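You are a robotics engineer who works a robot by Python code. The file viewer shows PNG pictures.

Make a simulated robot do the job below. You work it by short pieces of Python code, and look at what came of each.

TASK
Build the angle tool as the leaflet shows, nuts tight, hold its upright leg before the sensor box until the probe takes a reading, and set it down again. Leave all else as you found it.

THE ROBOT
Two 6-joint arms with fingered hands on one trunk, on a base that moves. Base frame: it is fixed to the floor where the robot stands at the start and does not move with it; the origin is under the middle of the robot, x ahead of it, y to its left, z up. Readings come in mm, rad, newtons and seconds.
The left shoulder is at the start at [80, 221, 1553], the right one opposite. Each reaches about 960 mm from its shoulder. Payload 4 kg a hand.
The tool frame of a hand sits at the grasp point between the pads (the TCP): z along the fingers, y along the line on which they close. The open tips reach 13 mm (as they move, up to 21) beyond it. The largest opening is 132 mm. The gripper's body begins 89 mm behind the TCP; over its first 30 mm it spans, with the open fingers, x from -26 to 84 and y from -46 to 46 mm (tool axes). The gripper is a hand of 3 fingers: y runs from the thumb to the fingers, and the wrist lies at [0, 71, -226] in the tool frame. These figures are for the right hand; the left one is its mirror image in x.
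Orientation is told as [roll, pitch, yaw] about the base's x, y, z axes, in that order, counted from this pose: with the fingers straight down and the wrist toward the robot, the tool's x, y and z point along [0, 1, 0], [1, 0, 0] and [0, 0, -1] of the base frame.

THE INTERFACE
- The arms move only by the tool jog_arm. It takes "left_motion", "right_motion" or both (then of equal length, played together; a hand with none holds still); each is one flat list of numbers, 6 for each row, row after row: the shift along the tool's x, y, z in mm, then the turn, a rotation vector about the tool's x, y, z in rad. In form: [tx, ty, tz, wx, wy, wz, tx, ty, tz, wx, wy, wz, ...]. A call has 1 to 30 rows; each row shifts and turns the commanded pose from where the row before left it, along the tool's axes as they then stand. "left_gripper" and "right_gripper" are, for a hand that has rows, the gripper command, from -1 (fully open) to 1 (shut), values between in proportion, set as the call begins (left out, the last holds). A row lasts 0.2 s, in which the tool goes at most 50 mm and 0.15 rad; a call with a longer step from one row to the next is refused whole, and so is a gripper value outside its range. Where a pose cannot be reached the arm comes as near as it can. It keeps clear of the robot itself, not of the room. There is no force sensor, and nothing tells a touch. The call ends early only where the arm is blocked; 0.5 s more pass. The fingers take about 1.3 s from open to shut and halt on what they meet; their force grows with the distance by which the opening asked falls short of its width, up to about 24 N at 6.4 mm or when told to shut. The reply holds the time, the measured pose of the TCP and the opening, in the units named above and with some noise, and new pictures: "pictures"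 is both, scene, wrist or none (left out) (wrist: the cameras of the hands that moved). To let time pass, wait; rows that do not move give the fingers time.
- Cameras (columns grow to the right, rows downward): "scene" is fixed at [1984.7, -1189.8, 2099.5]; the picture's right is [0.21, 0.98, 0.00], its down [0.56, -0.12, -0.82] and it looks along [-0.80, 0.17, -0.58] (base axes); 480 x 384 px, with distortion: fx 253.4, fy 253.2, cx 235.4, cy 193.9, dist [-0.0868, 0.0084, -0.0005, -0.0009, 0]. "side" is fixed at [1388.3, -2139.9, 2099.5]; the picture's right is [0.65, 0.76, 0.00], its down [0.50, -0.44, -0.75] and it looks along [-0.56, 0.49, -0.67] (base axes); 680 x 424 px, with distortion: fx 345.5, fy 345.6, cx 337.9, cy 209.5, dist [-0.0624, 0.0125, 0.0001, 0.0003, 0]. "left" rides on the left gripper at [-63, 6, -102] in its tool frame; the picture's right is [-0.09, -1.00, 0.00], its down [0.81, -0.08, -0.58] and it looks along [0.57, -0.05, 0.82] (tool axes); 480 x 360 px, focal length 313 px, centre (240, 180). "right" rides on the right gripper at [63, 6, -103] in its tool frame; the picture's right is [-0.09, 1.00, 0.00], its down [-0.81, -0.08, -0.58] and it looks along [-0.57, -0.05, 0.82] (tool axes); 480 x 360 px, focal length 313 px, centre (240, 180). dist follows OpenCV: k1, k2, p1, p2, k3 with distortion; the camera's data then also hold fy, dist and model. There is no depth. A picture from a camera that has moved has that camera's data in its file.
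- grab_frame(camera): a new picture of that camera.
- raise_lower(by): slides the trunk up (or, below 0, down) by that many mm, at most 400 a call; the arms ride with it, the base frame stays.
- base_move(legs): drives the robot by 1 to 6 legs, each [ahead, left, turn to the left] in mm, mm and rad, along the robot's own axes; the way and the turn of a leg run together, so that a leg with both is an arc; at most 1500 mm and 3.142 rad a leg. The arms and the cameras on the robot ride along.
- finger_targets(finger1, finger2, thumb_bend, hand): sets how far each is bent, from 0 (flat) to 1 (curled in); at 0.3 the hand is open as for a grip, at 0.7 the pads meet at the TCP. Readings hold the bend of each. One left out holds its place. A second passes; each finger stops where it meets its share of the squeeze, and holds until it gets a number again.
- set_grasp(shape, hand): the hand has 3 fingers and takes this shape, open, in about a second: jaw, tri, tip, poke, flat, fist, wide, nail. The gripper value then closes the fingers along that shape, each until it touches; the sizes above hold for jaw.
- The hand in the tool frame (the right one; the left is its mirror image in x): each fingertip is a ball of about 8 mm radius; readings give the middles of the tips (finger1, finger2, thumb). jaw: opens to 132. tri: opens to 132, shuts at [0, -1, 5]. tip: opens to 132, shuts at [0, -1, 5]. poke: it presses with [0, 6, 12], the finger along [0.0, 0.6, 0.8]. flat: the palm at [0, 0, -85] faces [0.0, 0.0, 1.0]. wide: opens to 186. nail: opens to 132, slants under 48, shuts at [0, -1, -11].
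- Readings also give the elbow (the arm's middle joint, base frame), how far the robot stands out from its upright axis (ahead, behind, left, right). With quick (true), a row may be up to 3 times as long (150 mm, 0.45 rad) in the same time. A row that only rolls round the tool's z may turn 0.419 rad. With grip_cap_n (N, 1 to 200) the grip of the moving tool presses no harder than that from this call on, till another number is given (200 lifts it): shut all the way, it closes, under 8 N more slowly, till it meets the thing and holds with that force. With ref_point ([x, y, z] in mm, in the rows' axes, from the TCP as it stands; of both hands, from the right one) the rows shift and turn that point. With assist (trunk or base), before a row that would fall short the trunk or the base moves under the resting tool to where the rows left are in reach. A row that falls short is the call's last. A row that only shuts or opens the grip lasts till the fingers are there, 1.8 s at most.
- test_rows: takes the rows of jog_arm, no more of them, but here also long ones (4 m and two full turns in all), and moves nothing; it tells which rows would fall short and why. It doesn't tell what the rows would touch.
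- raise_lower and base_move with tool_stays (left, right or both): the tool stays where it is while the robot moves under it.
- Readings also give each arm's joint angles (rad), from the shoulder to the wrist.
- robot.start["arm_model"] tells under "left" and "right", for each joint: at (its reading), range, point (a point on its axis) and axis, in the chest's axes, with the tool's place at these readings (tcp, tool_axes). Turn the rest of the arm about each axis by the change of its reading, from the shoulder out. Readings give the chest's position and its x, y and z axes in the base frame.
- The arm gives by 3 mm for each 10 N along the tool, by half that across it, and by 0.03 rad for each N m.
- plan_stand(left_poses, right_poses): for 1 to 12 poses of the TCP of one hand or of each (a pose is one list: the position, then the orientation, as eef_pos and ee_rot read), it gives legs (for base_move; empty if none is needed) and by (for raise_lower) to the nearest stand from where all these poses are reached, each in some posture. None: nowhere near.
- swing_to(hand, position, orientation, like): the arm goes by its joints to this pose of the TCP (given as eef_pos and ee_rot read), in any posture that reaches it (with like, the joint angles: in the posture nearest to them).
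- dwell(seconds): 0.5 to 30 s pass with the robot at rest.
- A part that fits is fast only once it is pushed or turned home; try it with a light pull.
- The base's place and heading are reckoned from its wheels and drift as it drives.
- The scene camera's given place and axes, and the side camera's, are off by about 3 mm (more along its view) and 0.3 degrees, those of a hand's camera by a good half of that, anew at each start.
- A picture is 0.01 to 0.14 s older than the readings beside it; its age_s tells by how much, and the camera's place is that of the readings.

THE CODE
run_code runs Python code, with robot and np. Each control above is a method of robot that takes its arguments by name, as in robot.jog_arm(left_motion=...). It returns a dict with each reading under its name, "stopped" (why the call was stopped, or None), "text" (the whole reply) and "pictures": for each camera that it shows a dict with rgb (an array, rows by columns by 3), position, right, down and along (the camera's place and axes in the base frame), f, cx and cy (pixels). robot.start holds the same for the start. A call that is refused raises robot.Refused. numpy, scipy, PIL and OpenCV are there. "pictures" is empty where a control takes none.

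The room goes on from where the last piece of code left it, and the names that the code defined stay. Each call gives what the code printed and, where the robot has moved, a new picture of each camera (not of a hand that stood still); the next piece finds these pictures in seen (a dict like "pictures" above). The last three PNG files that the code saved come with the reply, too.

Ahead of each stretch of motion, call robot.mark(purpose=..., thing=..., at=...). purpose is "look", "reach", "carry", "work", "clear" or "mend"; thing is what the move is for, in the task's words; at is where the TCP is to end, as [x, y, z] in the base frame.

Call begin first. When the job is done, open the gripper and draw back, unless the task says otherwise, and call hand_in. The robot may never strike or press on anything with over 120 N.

Request:
begin()

```text
The code runs in /workdir/runs/start0.
time: 0.0
left_eef_pos: [728.5, 221.2, 1022.1]
left_ee_rot: [0.001, -0.499, 0.001]
left_grip_width: 131.9
left_shape: jaw
left_bend: [0.3, 0.3, 0.3]
left_fingertips: [[-11.8, 74.0, 5.2], [11.8, 74.1, 5.1], [0.1, -75.2, 3.1]]
left_joint angles: [0.0, 0.639, 0.0, 0.991, 0.0, -1.826, 0.0]
left_elbow: [334.4, 220.1, 1275.5]
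right_eef_pos: [642.4, -229.4, 986.1]
right_ee_rot: [0.0, 0.003, 0.0]
right_grip_width: 132.0
right_shape: jaw
right_bend: [0.3, 0.3, 0.3]
right_fingertips: [[11.9, 73.5, 5.3], [-11.5, 74.2, 5.4], [-0.8, -75.4, 3.8]]
right_joint angles: [0.014, 0.845, 0.0, 0.485, -0.01, -2.026, -0.014]
right_elbow: [387.0, -223.9, 1332.1]
trunk travel left (down, up): [-806.0, 34.0]
robot x, y, heading: [1.4, 0.4, 0.001]
stands out: [807.0, 290.0, 292.0, 294.0]
chest position: [6.7, -0.1, 1552.5]
chest axes: [[1.0, 0.0, -0.0038], [0.0, 1.0, 0.0], [0.0038, 0.0, 1.0]]
at 0 s; pictures: scene, right, left, side
```

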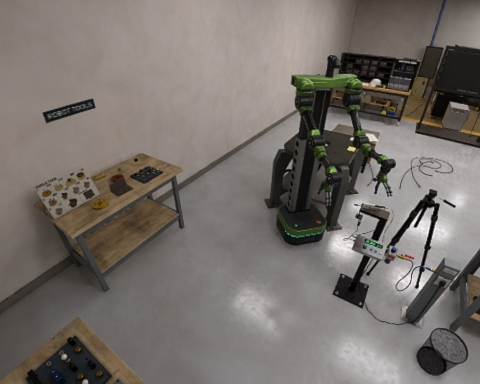

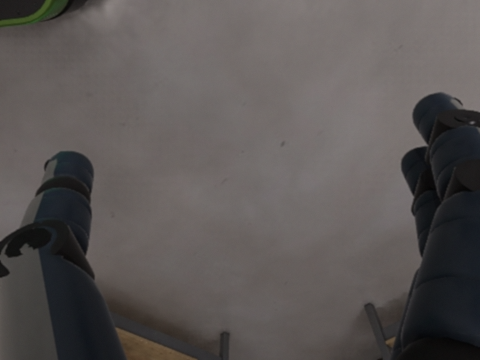

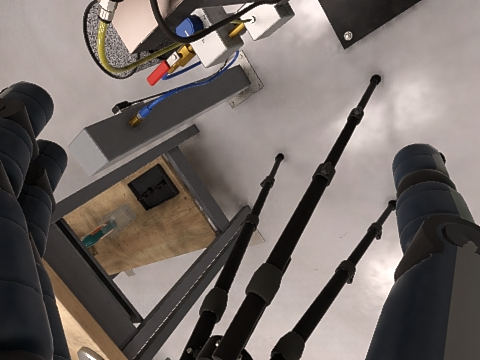

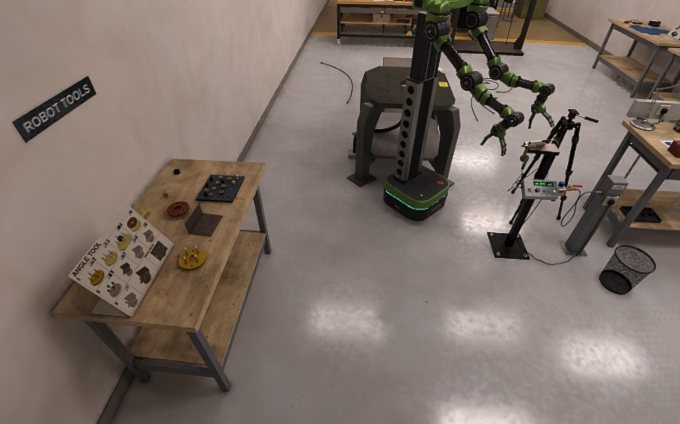

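```python
import numpy as np, cv2
from PIL import Image
print(robot.start.keys())
for k,v in robot.start['pictures'].items():
    print(k,{a:(b if a!='rgb' else b.shape) for a,b in v.items()})
print(robot.start['arm_model'])
def crop(p,box,s,name):
    im=Image.fromarray(p['rgb'] if isinstance(p,dict) else p).crop(box)
    im=im.resize((int(im.width*s),int(im.height*s)),Image.LANCZOS); im.save(name)
P=robot.start['pictures']
crop(P['side'],(40,140,280,340),5,'a.png')
crop(P['side'],(470,100,660,300),5,'b.png')
crop(P['scene'],(20,140,200,260),6,'c.png')
```

```text
dict_keys(['stopped', 'text', 'time', 'left_eef_pos', 'left_ee_rot', 'left_grip_width', 'left_shape', 'left_bend', 'left_fingertips', 'left_joint angles', 'left_elbow', 'right_eef_pos', 'right_ee_rot', 'right_grip_width', 'right_shape', 'right_bend', 'right_fingertips', 'right_joint angles', 'right_elbow', 'trunk travel left (down, up)', 'robot x, y, heading', 'stands out', 'chest position', 'chest axes', 'pictures', 'arm_model'])
scene {'position': array([ 1984.7, -1189.8,  2099.5]), 'right': array([0.2122, 0.9772, 0.    ]), 'down': array([ 0.5641, -0.1225, -0.8166]), 'along': array([-0.798 ,  0.1733, -0.5772]), 'f': 253.4, 'cx': 235.4, 'cy': 193.9, 'fy': 253.2, 'dist': array([-0.0868,  0.0084, -0.0005, -0.0009,  0.    ]), 'model': 'radial', 'age_s': 0.043, 'rgb': (384, 480, 3)}
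right {'position': array([ 648.3, -165. , 1088.8]), 'right': array([ 0.9957, -0.0925, -0.0034]), 'down': array([-0.0738, -0.8152,  0.5745]), 'along': array([-0.0559, -0.5717, -0.8185]), 'f': 312.6, 'cx': 240.0, 'cy': 180.0, 'age_s': 0.048, 'rgb': (360, 480, 3)}
left {'position': array([ 686. ,  157.5, 1117.1]), 'right': array([-0.874 , -0.0932, -0.4769]), 'down': array([-0.3423,  0.8145,  0.4683]), 'along': array([ 0.3448,  0.5726, -0.7437]), 'f': 312.6, 'cx': 240.0, 'cy': 180.0, 'age_s': 0.035, 'rgb': (360, 480, 3)}
side {'position': array([ 1388.3, -2139.9,  2099.5]), 'right': array([0.6544, 0.7562, 0.    ]), 'down': array([ 0.5036, -0.4358, -0.746 ]), 'along': array([-0.5641,  0.4882, -0.666 ]), 'f': 345.5, 'cx': 337.9, 'cy': 209.5, 'fy': 345.6, 'dist': array([-0.0624,  0.0125,  0.0001,  0.0003,  0.    ]), 'model': 'radial', 'age_s': 0.048, 'rgb': (424, 680, 3)}
{'left': {'at': [0.0, 0.63897, 0.0, 0.99082, 0.0, -1.82527, 0.0], 'range': [[-1.8675, 1.8675], [-1.15192, 2.16421], [0.0, 0.0], [0.03491, 2.56563], [-2.86234, 2.86234], [-2.00713, 2.00713], [-3.00197, 3.00197]], 'point': [[73.7, 220.9, 104.0], [74.1, 220.9, 0.4], [141.5, 220.9, -89.6], [329.2, 220.9, -277.0], [440.8, 220.9, -308.0], [672.9, 220.9, -293.4], [659.6, 220.9, -362.1]], 'axis': [[-0.0038, 0.0, 1.0], [0.0, -1.0, 0.0], [0.0, 0.0, 0.0], [0.0, -1.0, 0.0], [-0.998, 0.0, -0.0628], [0.0, -1.0, 0.0], [0.1905, 0.0, 0.9817]], 'slides': [False, False, False, False, False, False, False], 'tcp': [720.5, 220.9, -525.0], 'tool_axes': [[0.0, 1.0, 0.0], [0.8745, 0.0, 0.4851], [0.4851, 0.0, -0.8745]]}, 'right': {'at': [0.01361, 0.84404, 0.0, 0.48573, -0.0096, -2.02545, -0.01466], 'range': [[-1.8675, 1.8675], [-1.15192, 2.16421], [0.0, 0.0], [0.03491, 2.56563], [-2.86234, 2.86234], [-2.00713, 2.00713], [-3.00197, 3.00197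]], 'point': [[73.7, -220.8, 104.0], [74.1, -220.8, 0.4], [158.4, -221.9, -74.0], [380.4, -225.0, -219.2], [477.8, -226.3, -281.8], [703.8, -229.3, -336.5], [659.2, -229.3, -390.4]], 'axis': [[0.0038, 0.0, -1.0], [-0.0136, -0.9999, 0.0], [0.0, 0.0, 0.0], [-0.0136, -0.9999, 0.0], [0.9719, -0.0132, -0.235], [-0.0113, -0.9999, 0.0093], [-0.6381, 0.0, -0.77]], 'slides': [False, False, False, False, False, False, False], 'tcp': [634.5, -229.3, -562.5], 'tool_axes': [[0.0, 1.0, 0.0], [1.0, 0.0, 0.0061], [0.0061, 0.0, -1.0]]}}
at 0 s; pictures: a.png, b.png, c.png
```

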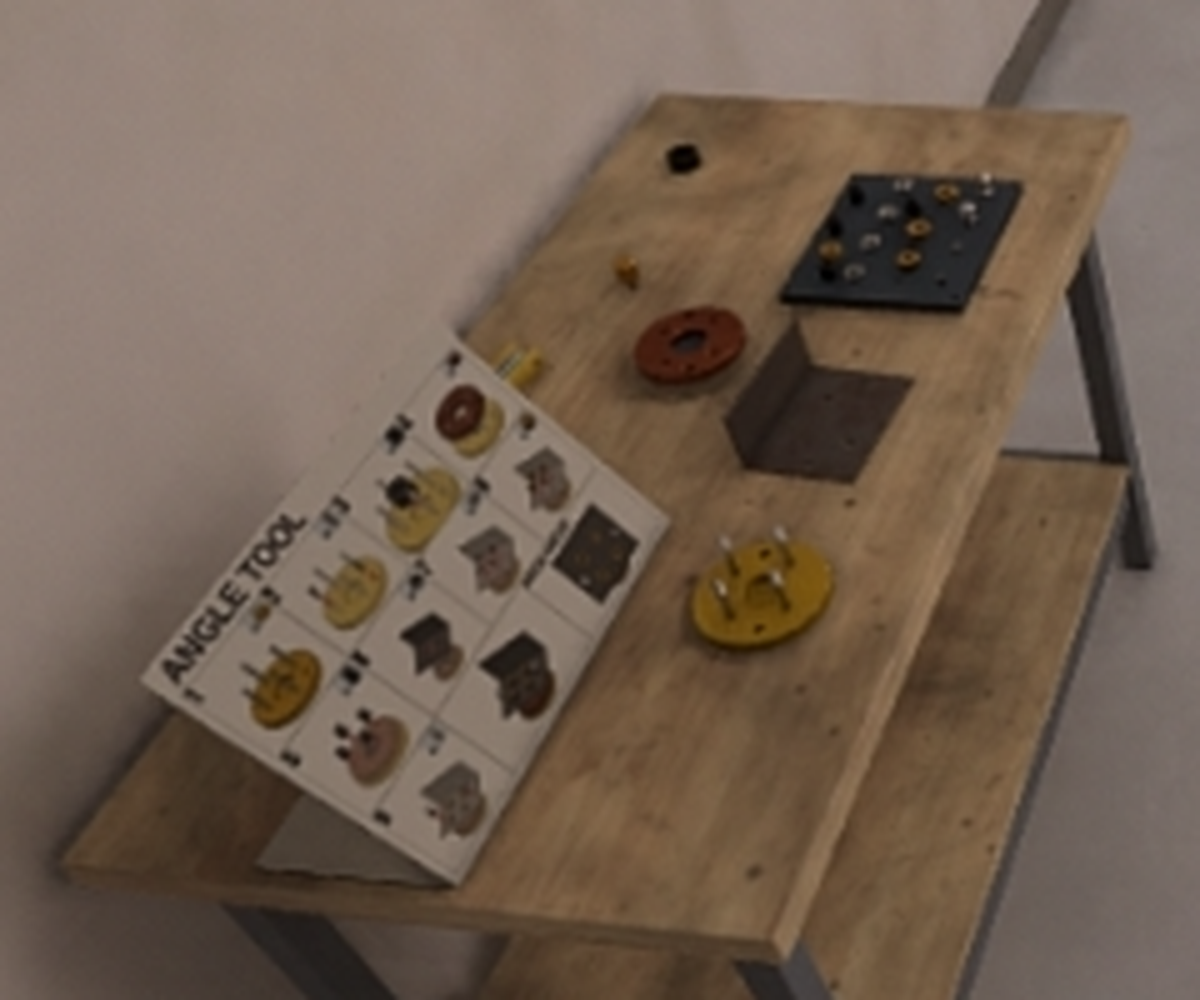

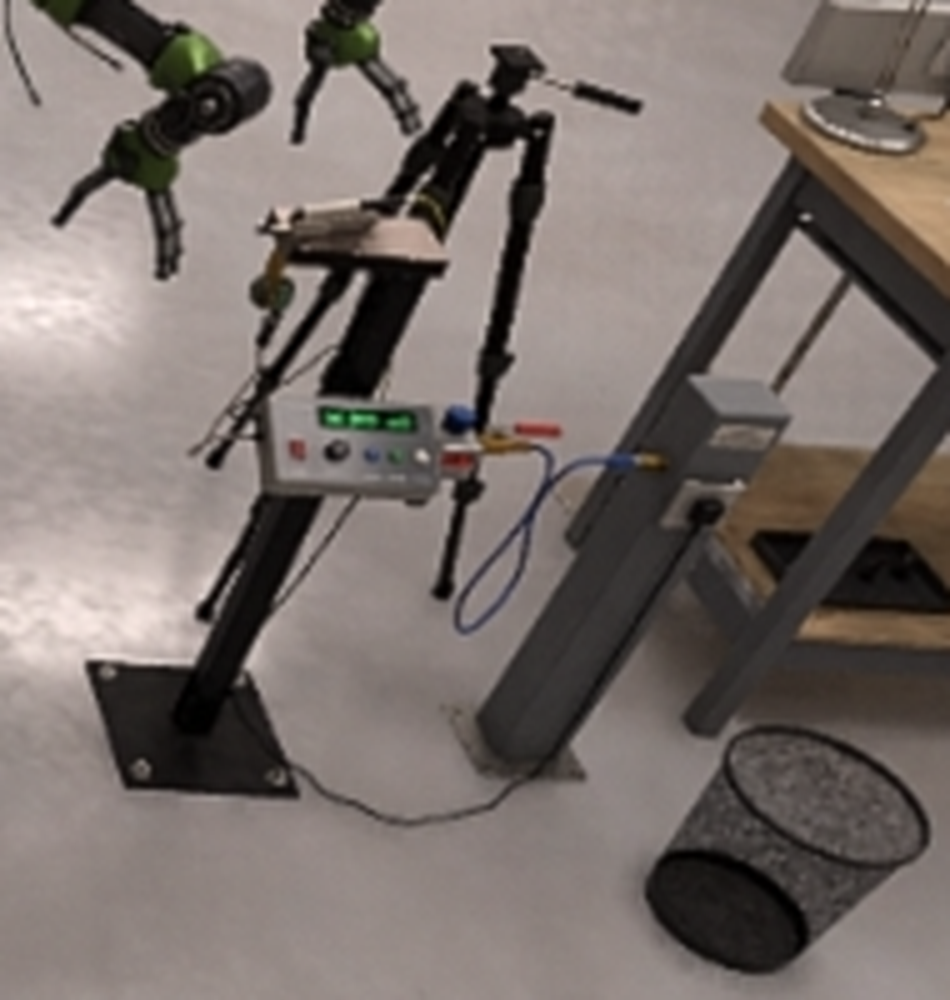

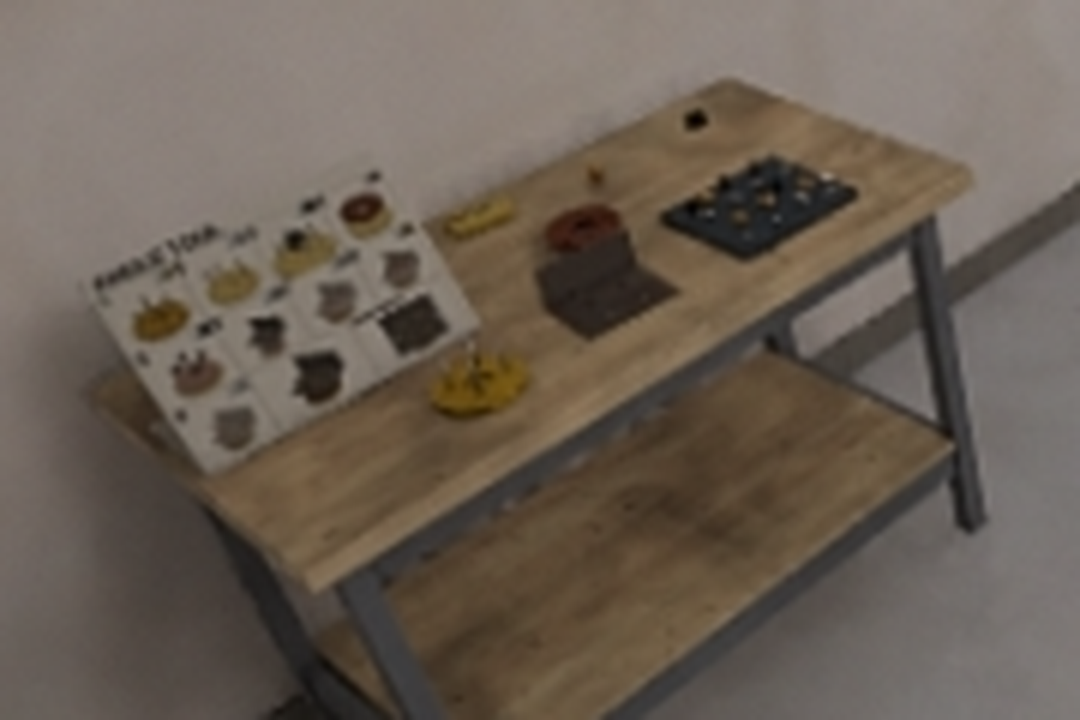

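```python
from scipy.spatial.transform import Rotation as Rot
from scipy.optimize import least_squares
def ray(p,u,v):
    K=np.array([[p['f'],0,p['cx']],[0,p.get('fy',p['f']),p['cy']],[0,0,1.]])
    d=np.array(p.get('dist',np.zeros(5)),float)
    xy=cv2.undistortPointsIter(np.array([[[u,v]]],float),K,d,None,None,(cv2.TERM_CRITERIA_COUNT|cv2.TERM_CRITERIA_EPS,50,1e-9))[0,0]
    r=xy[0]*np.array(p['right'])+xy[1]*np.array(p['down'])+np.array(p['along'])
    return np.array(p['position'],float), r/np.linalg.norm(r)
def proj(p,X):
    X=np.atleast_2d(np.array(X,float))-np.array(p['position'])
    c=np.stack([X@p['right'],X@p['down'],X@p['along']],1)
    K=np.array([[p['f'],0,p['cx']],[0,p.get('fy',p['f']),p['cy']],[0,0,1.]])
    d=np.array(p.get('dist',np.zeros(5)),float)
    uv,_=cv2.projectPoints(c.reshape(-1,1,3),np.zeros(3),np.zeros(3),K,d)
    return uv.reshape(-1,2)
def onz(p,u,v,z):
    o,r=ray(p,u,v); return o+r*(z-o[2])/r[2]
def tri(*obs):
    A=np.zeros((3,3));b=np.zeros(3);rs=[]
    for p,u,v in obs:
        o,r=ray(p,u,v);M=np.eye(3)-np.outer(r,r);A+=M;b+=M@o;rs.append((o,M))
    X=np.linalg.solve(A,b)
    return X,[round(float(np.linalg.norm(M@(X-o))),1) for o,M in rs]
np.set_printoptions(precision=2,suppress=True,linewidth=160)
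S,D=P['scene'],P['side']
def sa(x,y): return (D,40+x/5-.5,140+y/5-.5)
def sc(x,y): return (S,20+x/6-.5,140+y/6-.5)
for n,a,c in [('far wall corner',(660,97),(728,76)),('far front',(1130,117),(975,172)),('near front',(783,938),(312,578)),('near wall',(62,860),(82,392)),
   ('yellow',(762,592),(480,385)),('red',(690,342),(583,228)),('black',(683,158),(695,120)),('brass',(626,268),(596,175)),('tray1',(1022,182),(858,192)),('tray2',(963,305),(745,255)),('tray3',(782,297),(662,218)),('tray4',(851,175),(773,157)),
   ('leaf bl',(458,884),(208,474)),('leaf br',(670,520),(482,327)),('leaf tl',(141,681),(80,283)),('leaf tr',(443,322),(372,155)),('ang',(913,378),(680,292)),('ang2',(852,482),(587,337))]:
    print(n,*tri(sa(*a),sc(*c)))
# averaged frames
def avg(cam,n=8):
    fs=[robot.grab_frame(camera=cam) for i in range(n)]
    f0=fs[0]
    if 'pictures' in f0: fs=[f['pictures'][cam] for f in fs]
    p=dict(fs[-1]); p['rgb']=np.mean([f['rgb'] for f in fs],0).round().astype(np.uint8)
    for k in ['position','right','down','along']: p[k]=np.mean([f[k] for f in fs],0)
    return p
S=avg('scene');D=avg('side')
crop(D,(60,190,180,330),9,'a.png')
crop(S,(320,170,480,330),6,'b.png')
crop(D,(500,130,600,220),10,'c.png')
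```

```text
far wall corner [ -869.82 -1708.11   799.51] [5.8, 5.8]
far front [ -386.6  -1245.26   798.04] [0.8, 0.8]
near front [  449.58 -2109.48   791.78] [0.5, 0.5]
near wall [  -19.43 -2575.57   805.07] [0.9, 0.9]
yellow [   99.24 -1968.51   811.61] [0.3, 0.3]
red [ -289.7  -1882.14   828.31] [0.0, 0.0]
black [ -671.73 -1746.4    813.91] [0.6, 0.6]
brass [ -471.76 -1889.78   827.75] [0.4, 0.4]
tray1 [ -321.81 -1440.71   820.  ] [0.4, 0.4]
tray2 [ -151.13 -1612.74   823.58] [1.4, 1.4]
tray3 [ -319.55 -1763.53   812.06] [1.5, 1.5]
tray4 [ -494.69 -1593.85   811.32] [1.7, 1.7]
leaf bl [  232.99 -2304.2    810.08] [2.5, 2.5]
leaf br [  -61.54 -2001.07   806.08] [0.1, 0.1]
leaf tl [  116.07 -2412.19  1060.04] [0.8, 0.8]
leaf tr [ -151.29 -2100.51  1068.97] [2.5, 2.5]
ang [  -91.81 -1709.66   807.65] [0.2, 0.2]
ang2 [   14.63 -1832.59   812.31] [2.8, 2.8]
at 0 s; pictures: a.png, b.png, c.png
```

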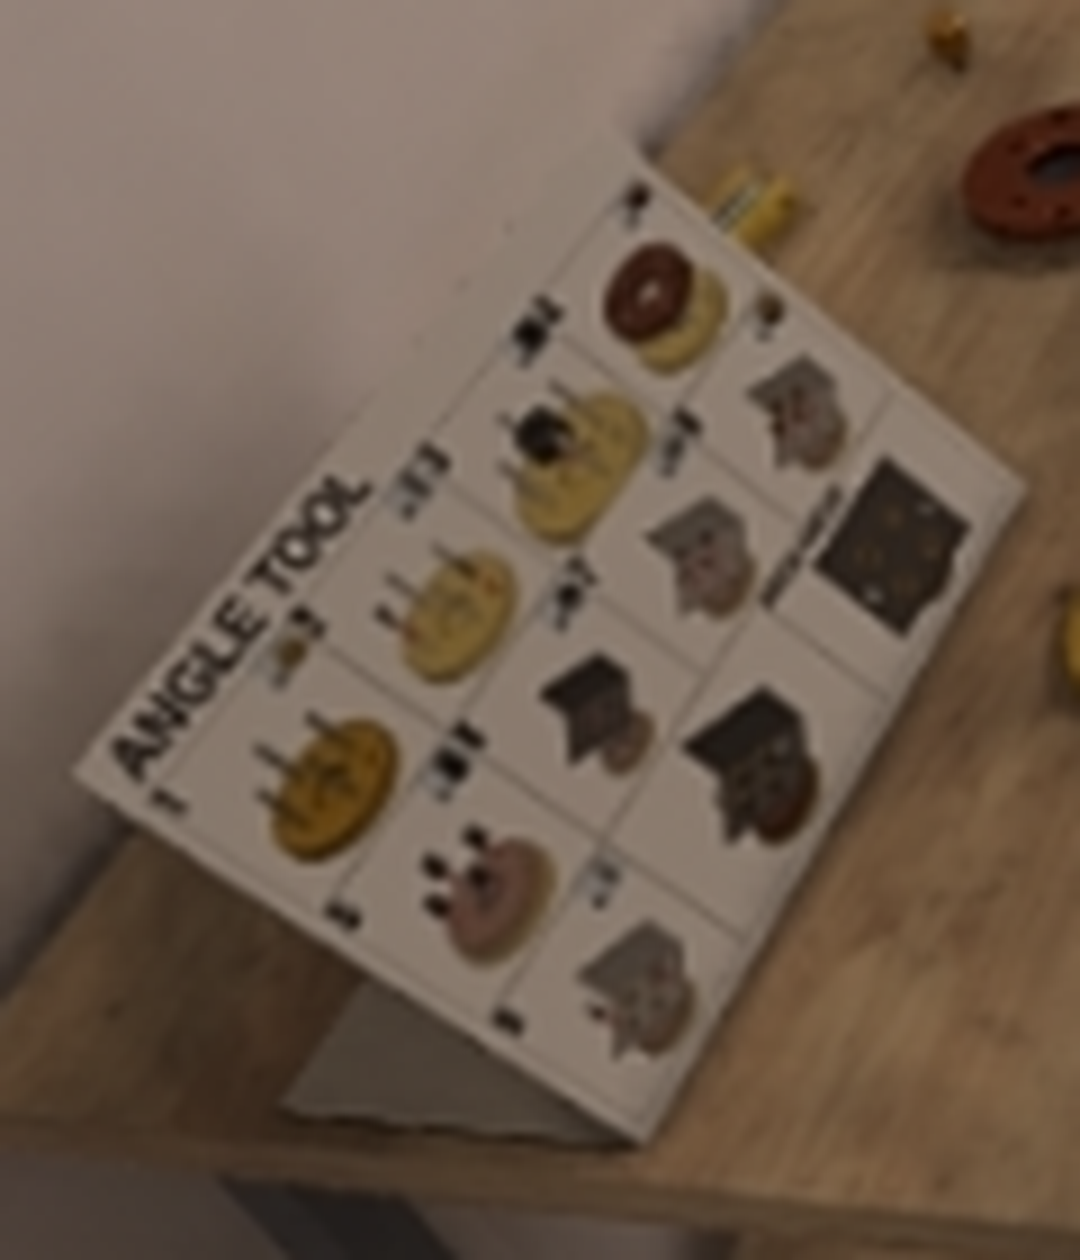

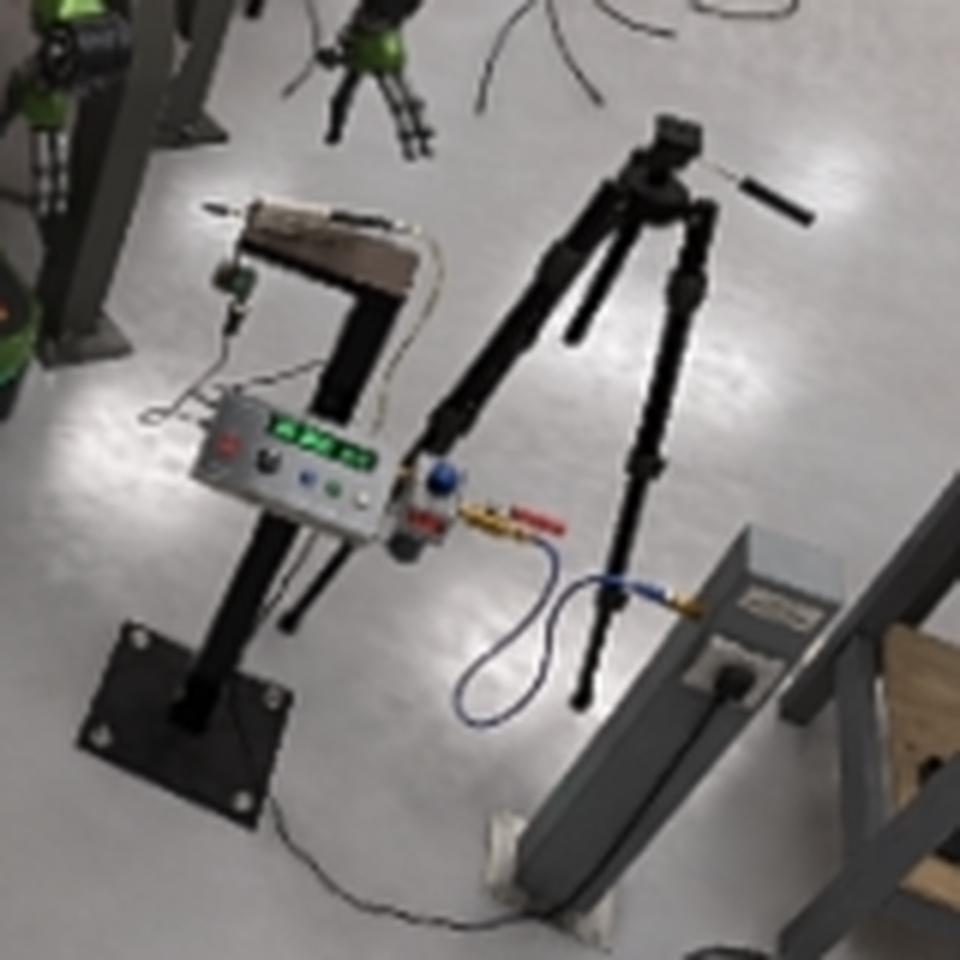

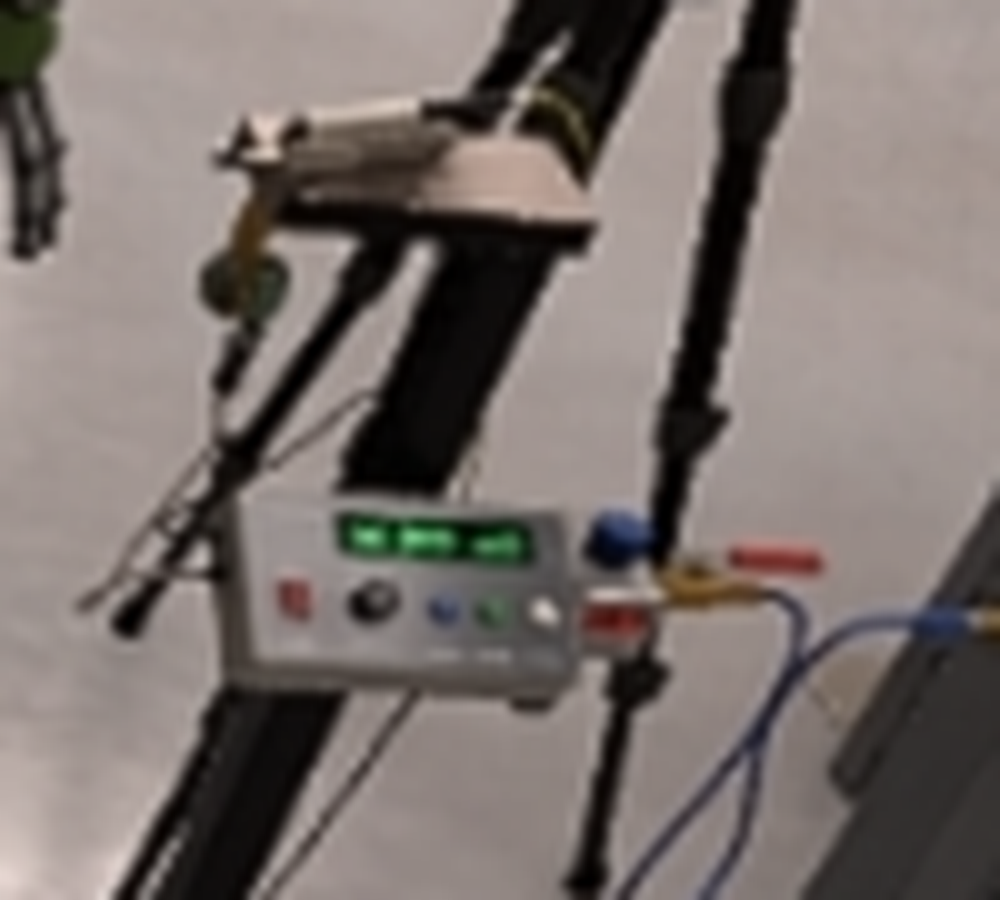

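```python
def s2(x,y): return (S,320+x/6-.5,170+y/6-.5)
def d2(x,y): return (D,500+x/10-.5,130+y/10-.5)
def d3(x,y): return (D,470+x/5-.5,100+y/5-.5)
for n,a,c in [('probe tip',d2(218,157),s2(204,208)),('sensor',d2(243,285),s2(232,279)),('probe rear',d2(430,110),s2(335,217)),('box red',d2(295,598),s2(228,445)),('box white',d2(543,608),s2(362,500)),('blue',d2(618,538),s2(442,478)),('valve',d2(818,565),s2(563,528)),('tripod',d3(515,55),s2(680,125)),('post',d3(740,395),s2(797,560)),('plate1',d3(88,662),s2(128,622)),('plate2',d3(128,787),s2(78,742)),('plate3',d3(298,795),s2(255,828)),('tfoot',d3(205,612),s2(288,628))]:
    print(n,*tri(a,c))
for n,u,v in [('pedestal foot',360,183),('pedestal foot2',445,188),('base',415,220),('tripod foot',511,223),('tripod foot2',513,192),('tripod foot3',558,220)]:
    print(n,onz(D,u,v,0))
print('other table',onz(S,78,319,800),onz(S,0,371,800),onz(S,143,384,800))
crop(S,(230,40,480,300),4,'a.png')
crop(D,(320,0,620,280),4,'b.png')
crop(S,(0,290,170,384),6,'c.png')
```

```text
probe tip [722.02  -2.81 954.89] [0.7, 0.7]
sensor [749.8   53.97 848.63] [0.6, 0.6]
probe rear [794.76 133.48 971.92] [0.3, 0.3]
box red [867.69  29.   666.87] [1.2, 1.2]
box white [989.6  147.89 666.13] [2.2, 2.2]
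blue [988.47 272.16 667.78] [1.2, 1.2]
valve [1091.67  386.18  650.18] [3.2, 3.2]
tripod [748.79 737.81 986.66] [4.2, 4.2]
post [1244.85  589.98  702.96] [1.5, 1.5]
plate1 [662.12 196.43 -13.45] [1.5, 1.5]
plate2 [857.88  -9.26  -8.17] [4.6, 4.6]
plate3 [1054.14  188.26  -14.56] [0.8, 0.8]
tfoot [739.   462.97 -11.24] [2.6, 2.6]
pedestal foot [-545.98 -173.97    0.  ]
pedestal foot2 [ 60.86 407.03   0.  ]
base [ 161.96 -176.24    0.  ]
tripod foot [750.48 442.45   0.  ]
tripod foot2 [541.3  870.28   0.  ]
tripod foot3 [1018.43  809.3     0.  ]
other table [ 1154.76 -1879.66   800.  ] [ 1382.11 -2204.7    800.  ] [ 1533.54 -1511.24   800.  ]
at 0 s; pictures: a.png, b.png, c.png
```

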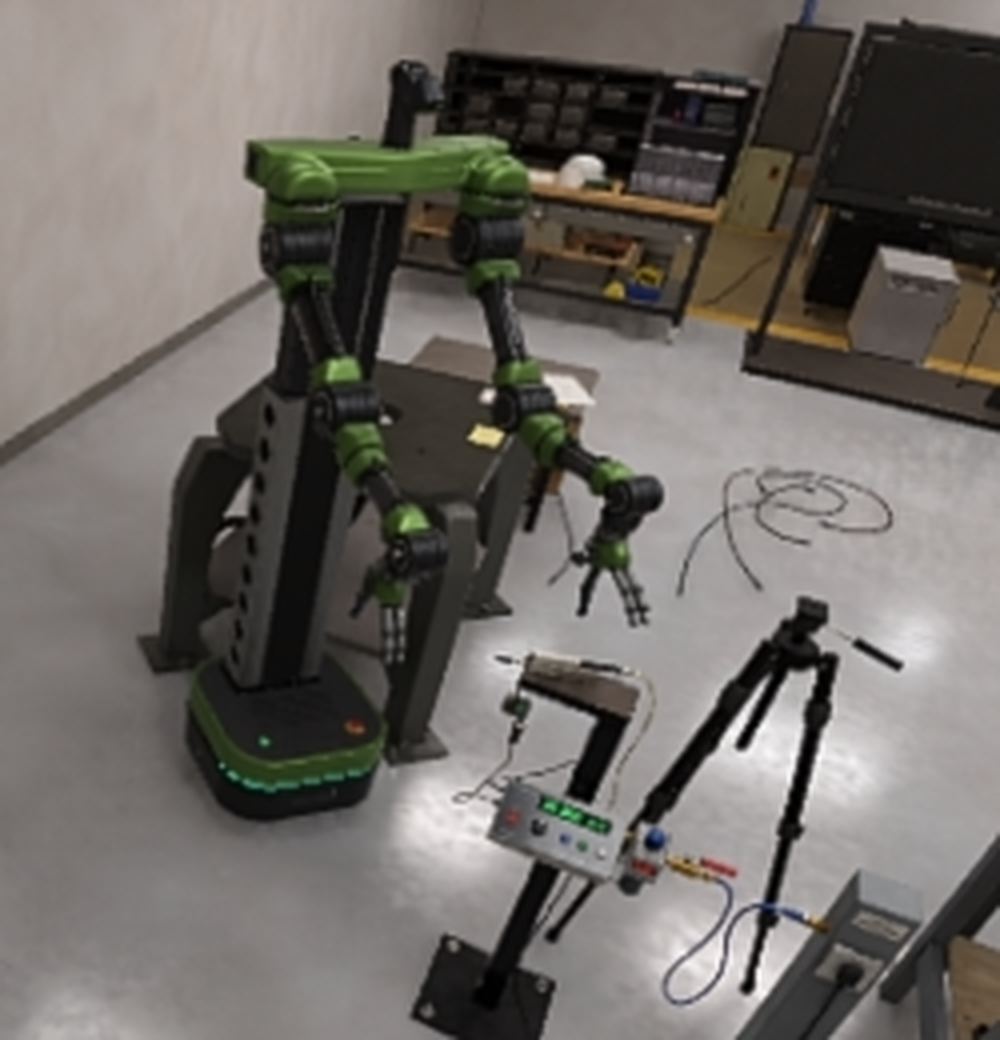

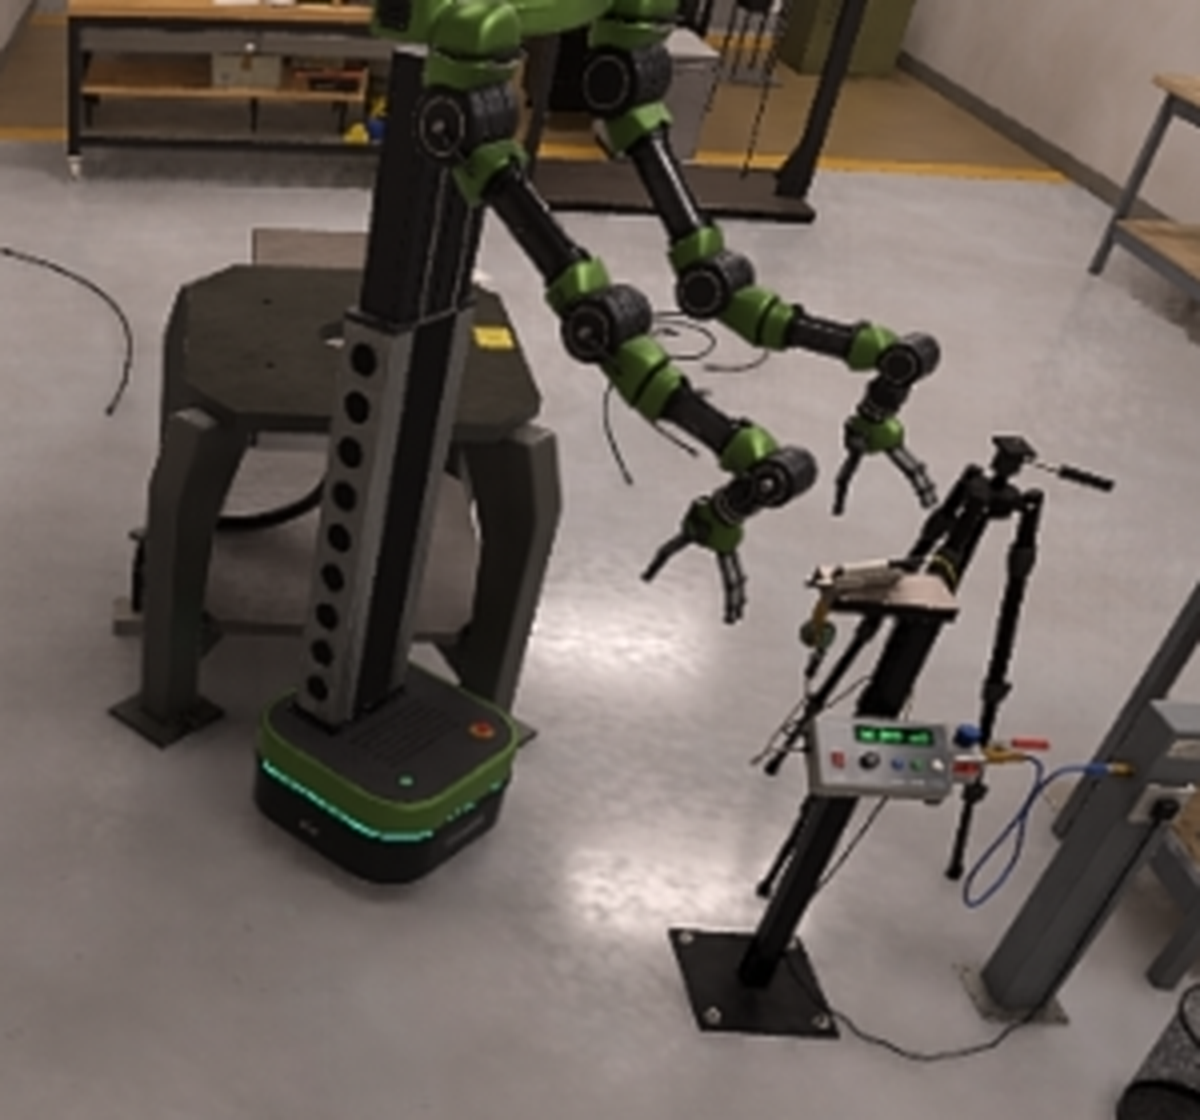

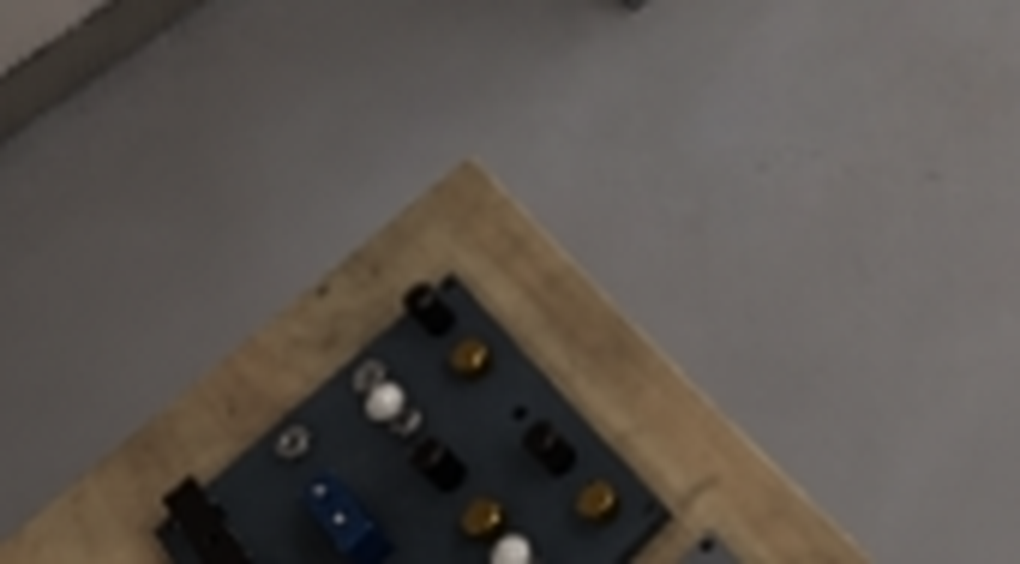

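```python
AM=robot.start['arm_model']
R0=np.array([[0,1,0],[1,0,0],[0,0,-1.]]).T
def rpy2R(e): return Rot.from_euler('xyz',e).as_matrix()@R0
def R2rpy(R): return Rot.from_matrix(R@R0.T).as_euler('xyz')
def rodr(a,t):
    K=np.array([[0,-a[2],a[1]],[a[2],0,-a[0]],[-a[1],a[0],0]]);return np.eye(3)+np.sin(t)*K+(1-np.cos(t))*K@K
JI=[0,1,3,4,5,6]
def fk(h,q,full=False):
    m=AM[h];R=np.eye(3);t=np.zeros(3);pts=[];axs=[]
    for i in JI:
        a=np.array(m['axis'][i]);a=a/np.linalg.norm(a);p=np.array(m['point'][i])
        pts.append(R@p+t);axs.append(R@a)
        Ri=rodr(a,q[i]-m['at'][i]);t=R@(p-Ri@p)+t;R=R@Ri
    X=R@np.array(m['tcp'])+t;RR=R@np.array(m['tool_axes']).T
    return (X,RR,np.array(pts),np.array(axs)) if full else (X,RR)
def ik(h,X,R,q0,it=40):
    q=np.array(q0,float)
    for k in range(it):
        x,r,p,a=fk(h,q,True)
        e=np.r_[(X-x)/300,Rot.from_matrix(R@r.T).as_rotvec()]
        if np.linalg.norm(e)<1e-4: return q,True
        J=np.vstack([np.cross(a,x-p).T/300,a.T])
        dq=np.linalg.solve(J.T@J+1e-4*np.eye(6),J.T@e);n=np.abs(dq).max()
        q[JI]+=dq*min(1,0.4/n)
    return q,False
def marg(h,q):
    r=np.array(AM[h]['range']);return min(min(q[i]-r[i,0],r[i,1]-q[i]) for i in JI)
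# yaw range with fingers down at chest-relative positions
def yawrange(h,X,y0):
    q0=np.array(AM[h]['at']);out=[]
    q,ok=ik(h,X,rpy2R([0,0,0]),q0)
    res={}
    for s in(1,-1):
        qq=q.copy()
        for d in range(0,361,10):
            qq,ok=ik(h,X,rpy2R([0,0,np.radians(s*d)]),qq);res[s*d]=(ok and marg(h,qq)>0.03)
    return ''.join(('#' if res[d] else '.')+('|' if d%90==0 else '') for d in range(-360,361,10))
for dz in (-740,-650,-550,-450):
    for x,y in ((450,-221),(550,-221),(650,-221),(500,0),(500,200),(450,-450)):
        print(dz,x,y,yawrange('right',np.array([x,y,dz]),0))
```

```text
-740 450 -221 .|.........|.........|#########|#########|#########|########.|.........|.........|
-740 550 -221 .|.........|.........|#########|##.......|......#..|.........|.........|.........|
-740 650 -221 .|.........|.........|.........|.........|.........|.........|.........|.........|
-740 500 0 .|.........|.........|.........|.........|.........|.########|##.......|.........|
-740 500 200 .|.........|.........|.........|.........|.........|.........|.........|.........|
-740 450 -450 .|.........|.........|.........|..#.....#|#########|#####....|.........|.........|
-650 450 -221 .|.........|.........|#########|###......|.....####|########.|.........|.........|
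-650 550 -221 .|.........|.........|#########|######...|..#######|########.|.........|.........|
-650 650 -221 .|.........|.........|........#|.........|........#|.........|.........|.........|
-650 500 0 .|.........|.........|...######|#########|.....####|#########|##.......|.........|
-650 500 200 .|.........|.........|.........|.........|.........|.........|.........|.........|
-650 450 -450 .|.........|......###|#########|#........|.########|#####....|.........|.........|
-550 450 -221 .|.........|.........|#########|.........|........#|########.|.........|.........|
-550 550 -221 .|.........|.........|#########|#........|.......##|########.|.........|.........|
-550 650 -221 .|.........|.........|#########|#######..|.#.......|.........|.........|.........|
-550 500 0 .|.........|.........|...######|####.....|.........|#########|#........|.........|
-550 500 200 .|.........|.........|.........|.......#.|.........|#########|###......|.........|
-550 450 -450 .|.........|......###|#######..|.........|....#####|#####....|.........|.........|
-450 450 -221 .|.........|.........|#######..|.........|.........|.#######.|.........|.........|
-450 550 -221 .|.........|.........|########.|.........|.........|########.|.........|.........|
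-450 650 -221 .|.........|.........|#########|#........|.......##|########.|.........|.........|
-450 500 0 .|.........|.........|...######|##.......|.........|...######|#........|.........|
-450 500 200 .|.........|.........|.....####|######...|.........|..#######|###......|.........|
-450 450 -450 .|.........|......###|#####....|.........|......###|####.....|.........|.........|
at 0 s; pictures: none, as the robot has not moved
```

```python
from scipy.spatial.transform import Slerp
st=dict(robot.start)
LOG=[]
def upd(r):
    for k,v in r.items():
        if k not in('pictures',): st[k]=v
    if r.get('stopped'): print('STOPPED',r['stopped'])
    return r
def pose(h): return np.array(st[h+'_eef_pos'],float),rpy2R(st[h+'_ee_rot'])
def chest(): return np.array(st['chest position'],float),np.array(st['chest axes'],float).T
def seg(p0,R0_,p1,R1,n=None,v=45,w=0.14,ease=False):
    rv=Rot.from_matrix(R1@R0_.T).as_rotvec()
    if n is None: n=max(1,int(np.ceil(max(np.linalg.norm(p1-p0)/v,np.linalg.norm(rv)/w))))
    return [(p0+(p1-p0)*s,Rot.from_rotvec(rv*s).as_matrix()@R0_) for s in np.arange(1,n+1)/n]
def torows(p,R,path):
    out=[]
    for p1,R1 in path:
        out+=list(R.T@(p1-p))+list(Rot.from_matrix(R.T@R1).as_rotvec());p,R=p1,R1
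    return [float(x) for x in out]
def simpath(h,path,q=None,dz=0,verbose=False):
    c,C=chest();c=c+[0,0,dz]
    q=np.array(st[h+'_joint angles'] if q is None else q,float);ms=[]
    for p,R in path:
        q1,ok=ik(h,C.T@(p-c),C.T@R,q);ms.append(round(marg(h,q1),2) if ok else -9);
        if verbose: print(q1,ms[-1])
        q=q1
    return ms,q
def Rz(a): return rodr(np.array([0,0,1.]),a)
def Rx(a): return rodr(np.array([1.,0,0]),a)
def Ry(a): return rodr(np.array([0,1.,0]),a)
pL,RL=pose('left');pR,RR=pose('right')
RL1=Ry(-0.40)@rpy2R([0,0,-np.pi/2]);RR1=Ry(-0.0)@rpy2R([0,0,np.pi/2])
print(RL1,RR1)
pathL=seg(pL,RL,np.array([520,370,1060.]),RL1,13)
pathR=seg(pR,RR,np.array([470,-290,1040.]),RR1,13)
print(simpath('left',pathL,verbose=True));print(simpath('right',pathR,verbose=True))
print(robot.test_rows(left_motion=torows(pL,RL,pathL),right_motion=torows(pR,RR,pathR))['text'])
```

```text
[[ 0.92  0.    0.39]
 [ 0.   -1.    0.  ]
 [ 0.39  0.   -0.92]] [[-1.  0.  0.]
 [ 0.  1.  0.]
 [ 0.  0. -1.]]
[ 0.01  0.6   0.    1.06 -0.08 -1.86 -0.12] 0.15
[ 0.01  0.55  0.    1.16 -0.16 -1.9  -0.26] 0.11
[ 0.02  0.49  0.    1.25 -0.24 -1.91 -0.39] 0.09
[ 0.03  0.44  0.    1.34 -0.31 -1.92 -0.54] 0.09
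[ 0.04  0.39  0.    1.42 -0.39 -1.91 -0.68] 0.1
[ 0.05  0.34  0.    1.5  -0.45 -1.89 -0.81] 0.12
[ 0.07  0.29  0.    1.58 -0.51 -1.85 -0.95] 0.16
[ 0.08  0.24  0.    1.65 -0.56 -1.8  -1.08] 0.2
[ 0.1   0.18  0.    1.72 -0.59 -1.74 -1.21] 0.26
[ 0.12  0.13  0.    1.79 -0.61 -1.68 -1.34] 0.33
[ 0.15  0.08  0.    1.86 -0.62 -1.6  -1.47] 0.41
[ 0.18  0.03  0.    1.92 -0.62 -1.52 -1.59] 0.49
[ 0.22 -0.03  0.    1.97 -0.6  -1.43 -1.72] 0.58
([np.float64(0.15), np.float64(0.11), np.float64(0.09), np.float64(0.09), np.float64(0.1), np.float64(0.12), np.float64(0.16), np.float64(0.2), np.float64(0.26), np.float64(0.33), np.float64(0.41), np.float64(0.49), np.float64(0.58)], array([ 0.22, -0.03,  0.  ,  1.97, -0.6 , -1.43, -1.72]))
[ 0.01  0.77  0.    0.63 -0.1  -2.1  -0.15] -0.09
[ 0.    0.69  0.    0.8  -0.19 -2.16 -0.29] -0.16
[-0.    0.61  0.    0.94 -0.28 -2.2  -0.45] -0.19
[-0.01  0.55  0.    1.06 -0.38 -2.22 -0.61] -0.21
[-0.02  0.49  0.    1.17 -0.46 -2.22 -0.77] -0.21
[-0.02  0.43  0.    1.27 -0.54 -2.2  -0.92] -0.19
[-0.02  0.38  0.    1.37 -0.61 -2.17 -1.07] -0.17
[-0.03  0.32  0.    1.47 -0.66 -2.13 -1.21] -0.13
[-0.03  0.26  0.    1.56 -0.7  -2.09 -1.34] -0.08
[-0.02  0.21  0.    1.64 -0.73 -2.04 -1.46] -0.03
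[-0.02  0.16  0.    1.73 -0.74 -1.98 -1.58] 0.03
[-0.01  0.1   0.    1.81 -0.74 -1.91 -1.7 ] 0.09
[-0.    0.05  0.    1.89 -0.73 -1.85 -1.81] 0.16
([np.float64(-0.09), np.float64(-0.16), np.float64(-0.19), np.float64(-0.21), np.float64(-0.21), np.float64(-0.19), np.float64(-0.17), np.float64(-0.13), np.float64(-0.08), np.float64(-0.03), np.float64(0.03), np.float64(0.09), np.float64(0.16)], array([-0.  ,  0.05,  0.  ,  1.89, -0.73, -1.85, -1.81]))
right hand would fall short: row 1, 2, 3, 4, 5, 6, 7, 8, 9, 10, 11, 12, 13 (row 1: joint 5 at its end (1 is at the shoulder); short by 14.0 mm and 0.105 rad; another posture of the arm reaches the last pose; with assist the robot looks for a place from which the rows are in reach)
left fingertips at the last pose, as now bent (base frame): [[509.0, 296.0, 1052.0], [531.0, 296.0, 1061.0], [520.0, 445.0, 1057.0]]
right fingertips at the last pose, as now bent (base frame): [[455.0, -216.0, 1035.0], [479.0, -216.0, 1035.0], [466.0, -365.0, 1036.0]]
at 0 s; pictures: scene, side
```

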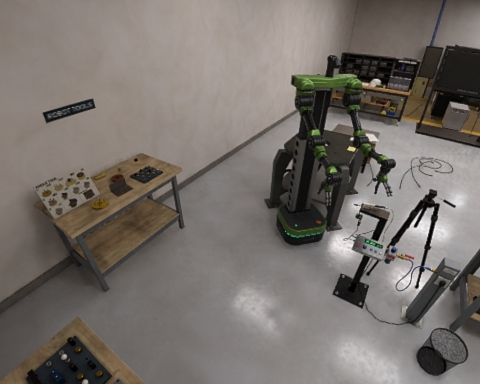

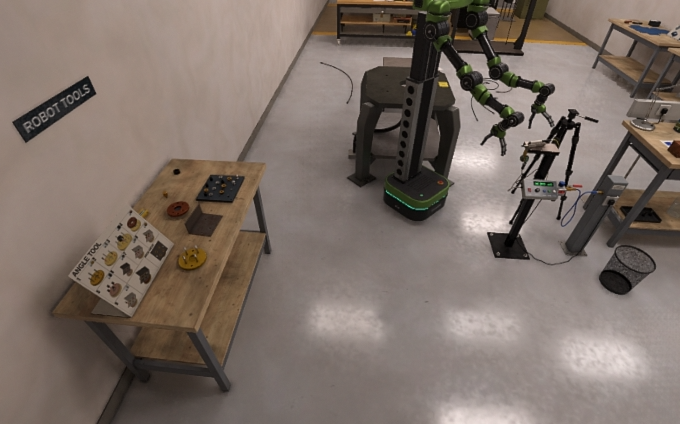

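```python
s=np.arange(1,14)/13
pathR=[(p,Ry(-0.32*np.sin(np.pi*si**0.75))@R) for (p,R),si in zip(seg(pR,RR,np.array([470,-290,1040.]),RR1,13),s)]
print([float(x) for x in simpath('right',pathR)[0]])
rowsR=torows(pR,RR,pathR)
print(np.linalg.norm(np.array(rowsR).reshape(-1,6)[:,3:],axis=1))
```

```text
[-0.1, -0.1, -0.09, -0.06, -0.04, -0.02, 0.01, 0.03, 0.05, 0.08, 0.1, 0.13, 0.16]
[0.19 0.15 0.13 0.12 0.12 0.12 0.12 0.13 0.13 0.13 0.13 0.13 0.13]
at 0 s; pictures: none, as the robot has not moved
```

```python
def jpath(h,p1,R1,n,qg=None):
    c,C=chest();q0=np.array(st[h+'_joint angles'],float);p0,R0_=pose(h)
    q1,ok=ik(h,C.T@(p1-c),C.T@R1,q0 if qg is None else qg,80);assert ok
    x,r=fk(h,q0);e=p0-(C@x+c);eR=Rot.from_matrix(R0_@(C@r).T).as_rotvec()
    out=[]
    for s in np.arange(1,n+1)/n:
        x,r=fk(h,q0+(q1-q0)*s);out.append((C@x+c+e*(1-s),Rot.from_rotvec(eR*(1-s)).as_matrix()@C@r))
    return out,q1
pathR,q1=jpath('right',np.array([470,-290,1040.]),Ry(-0.1)@RR1,13,np.array([0,0.05,0,1.89,-.73,-1.85,-1.81]))
print(np.array([p for p,R in pathR]),q1)
rowsR=torows(pR,RR,pathR);rowsL=torows(pL,RL,pathL)
print(np.linalg.norm(np.array(rowsR).reshape(-1,6)[:,3:],axis=1),np.linalg.norm(np.array(rowsL).reshape(-1,6)[:,3:],axis=1))
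t=robot.test_rows(left_motion=rowsL,right_motion=rowsR);print(t['text'])
if 'fall short' not in t['text'] or 'no row' in t['text'].lower():
    robot.mark(purpose='look',thing='leaflet and parts of the angle tool',at=[520,370,1060])
    r=upd(robot.jog_arm(left_motion=rowsL,right_motion=rowsR));print(r['text'])
```

```text
[[ 646.33 -229.51  977.9 ]
 [ 647.06 -229.78  972.13]
 [ 644.57 -230.4   968.6 ]
 [ 638.89 -231.56  967.15]
 [ 630.11 -233.44  967.65]
 [ 618.39 -236.23  970.02]
 [ 603.89 -240.08  974.2 ]
 [ 586.82 -245.12  980.19]
 [ 567.39 -251.44  988.04]
 [ 545.8  -259.1   997.82]
 [ 522.26 -268.12 1009.65]
 [ 496.94 -278.45 1023.66]
 [ 470.   -290.   1039.99]] [-0.   -0.01  0.    1.95 -0.72 -1.78 -1.74]
[0.14 0.14 0.13 0.13 0.13 0.13 0.13 0.13 0.12 0.12 0.12 0.12 0.12] [0.12 0.12 0.12 0.12 0.12 0.12 0.12 0.12 0.12 0.12 0.12 0.12 0.12]
every row is in reach
left fingertips at the last pose, as now bent (base frame): [[509.0, 296.0, 1052.0], [531.0, 296.0, 1061.0], [520.0, 445.0, 1057.0]]
right fingertips at the last pose, as now bent (base frame): [[455.0, -216.0, 1034.0], [479.0, -216.0, 1037.0], [467.0, -365.0, 1037.0]]
time: 4.0
left_eef_pos: [519.0, 370.4, 1060.8]
left_ee_rot: [0.399, 0.002, -1.57]
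left_grip_width: 131.9
left_shape: jaw
left_bend: [0.3, 0.3, 0.3]
left_fingertips: [[-11.8, 74.0, 5.2], [11.8, 74.1, 5.1], [0.1, -75.2, 3.1]]
left_joint angles: [0.22, -0.031, 0.0, 1.988, -0.606, -1.436, -1.721]
left_elbow: [103.9, 229.3, 1180.2]
right_eef_pos: [465.5, -291.1, 1038.5]
right_ee_rot: [-0.105, 0.0, 1.571]
right_grip_width: 132.0
right_shape: jaw
right_bend: [0.3, 0.3, 0.3]
right_fingertips: [[11.9, 73.5, 5.3], [-11.5, 74.2, 5.4], [-0.8, -75.4, 3.8]]
right_joint angles: [-0.003, -0.03, 0.0, 1.969, -0.716, -1.772, -1.74]
right_elbow: [107.7, -220.5, 1177.7]
left joints allow a turn about the tool's z of: [1.047, -0.873]
right joints allow a turn about the tool's z of: [0.349, -1.222]
trunk travel left (down, up): [-806.0, 34.0]
robot x, y, heading: [1.4, 0.4, 0.001]
stands out: [542.0, 290.0, 456.0, 376.0]
chest position: [2.5, 0.1, 1552.0]
chest axes: [[1.0, 0.0, -0.0017], [0.0, 1.0, -0.0001], [0.0017, 0.0001, 1.0]]
at 4 s; pictures: scene, right, left, side
```

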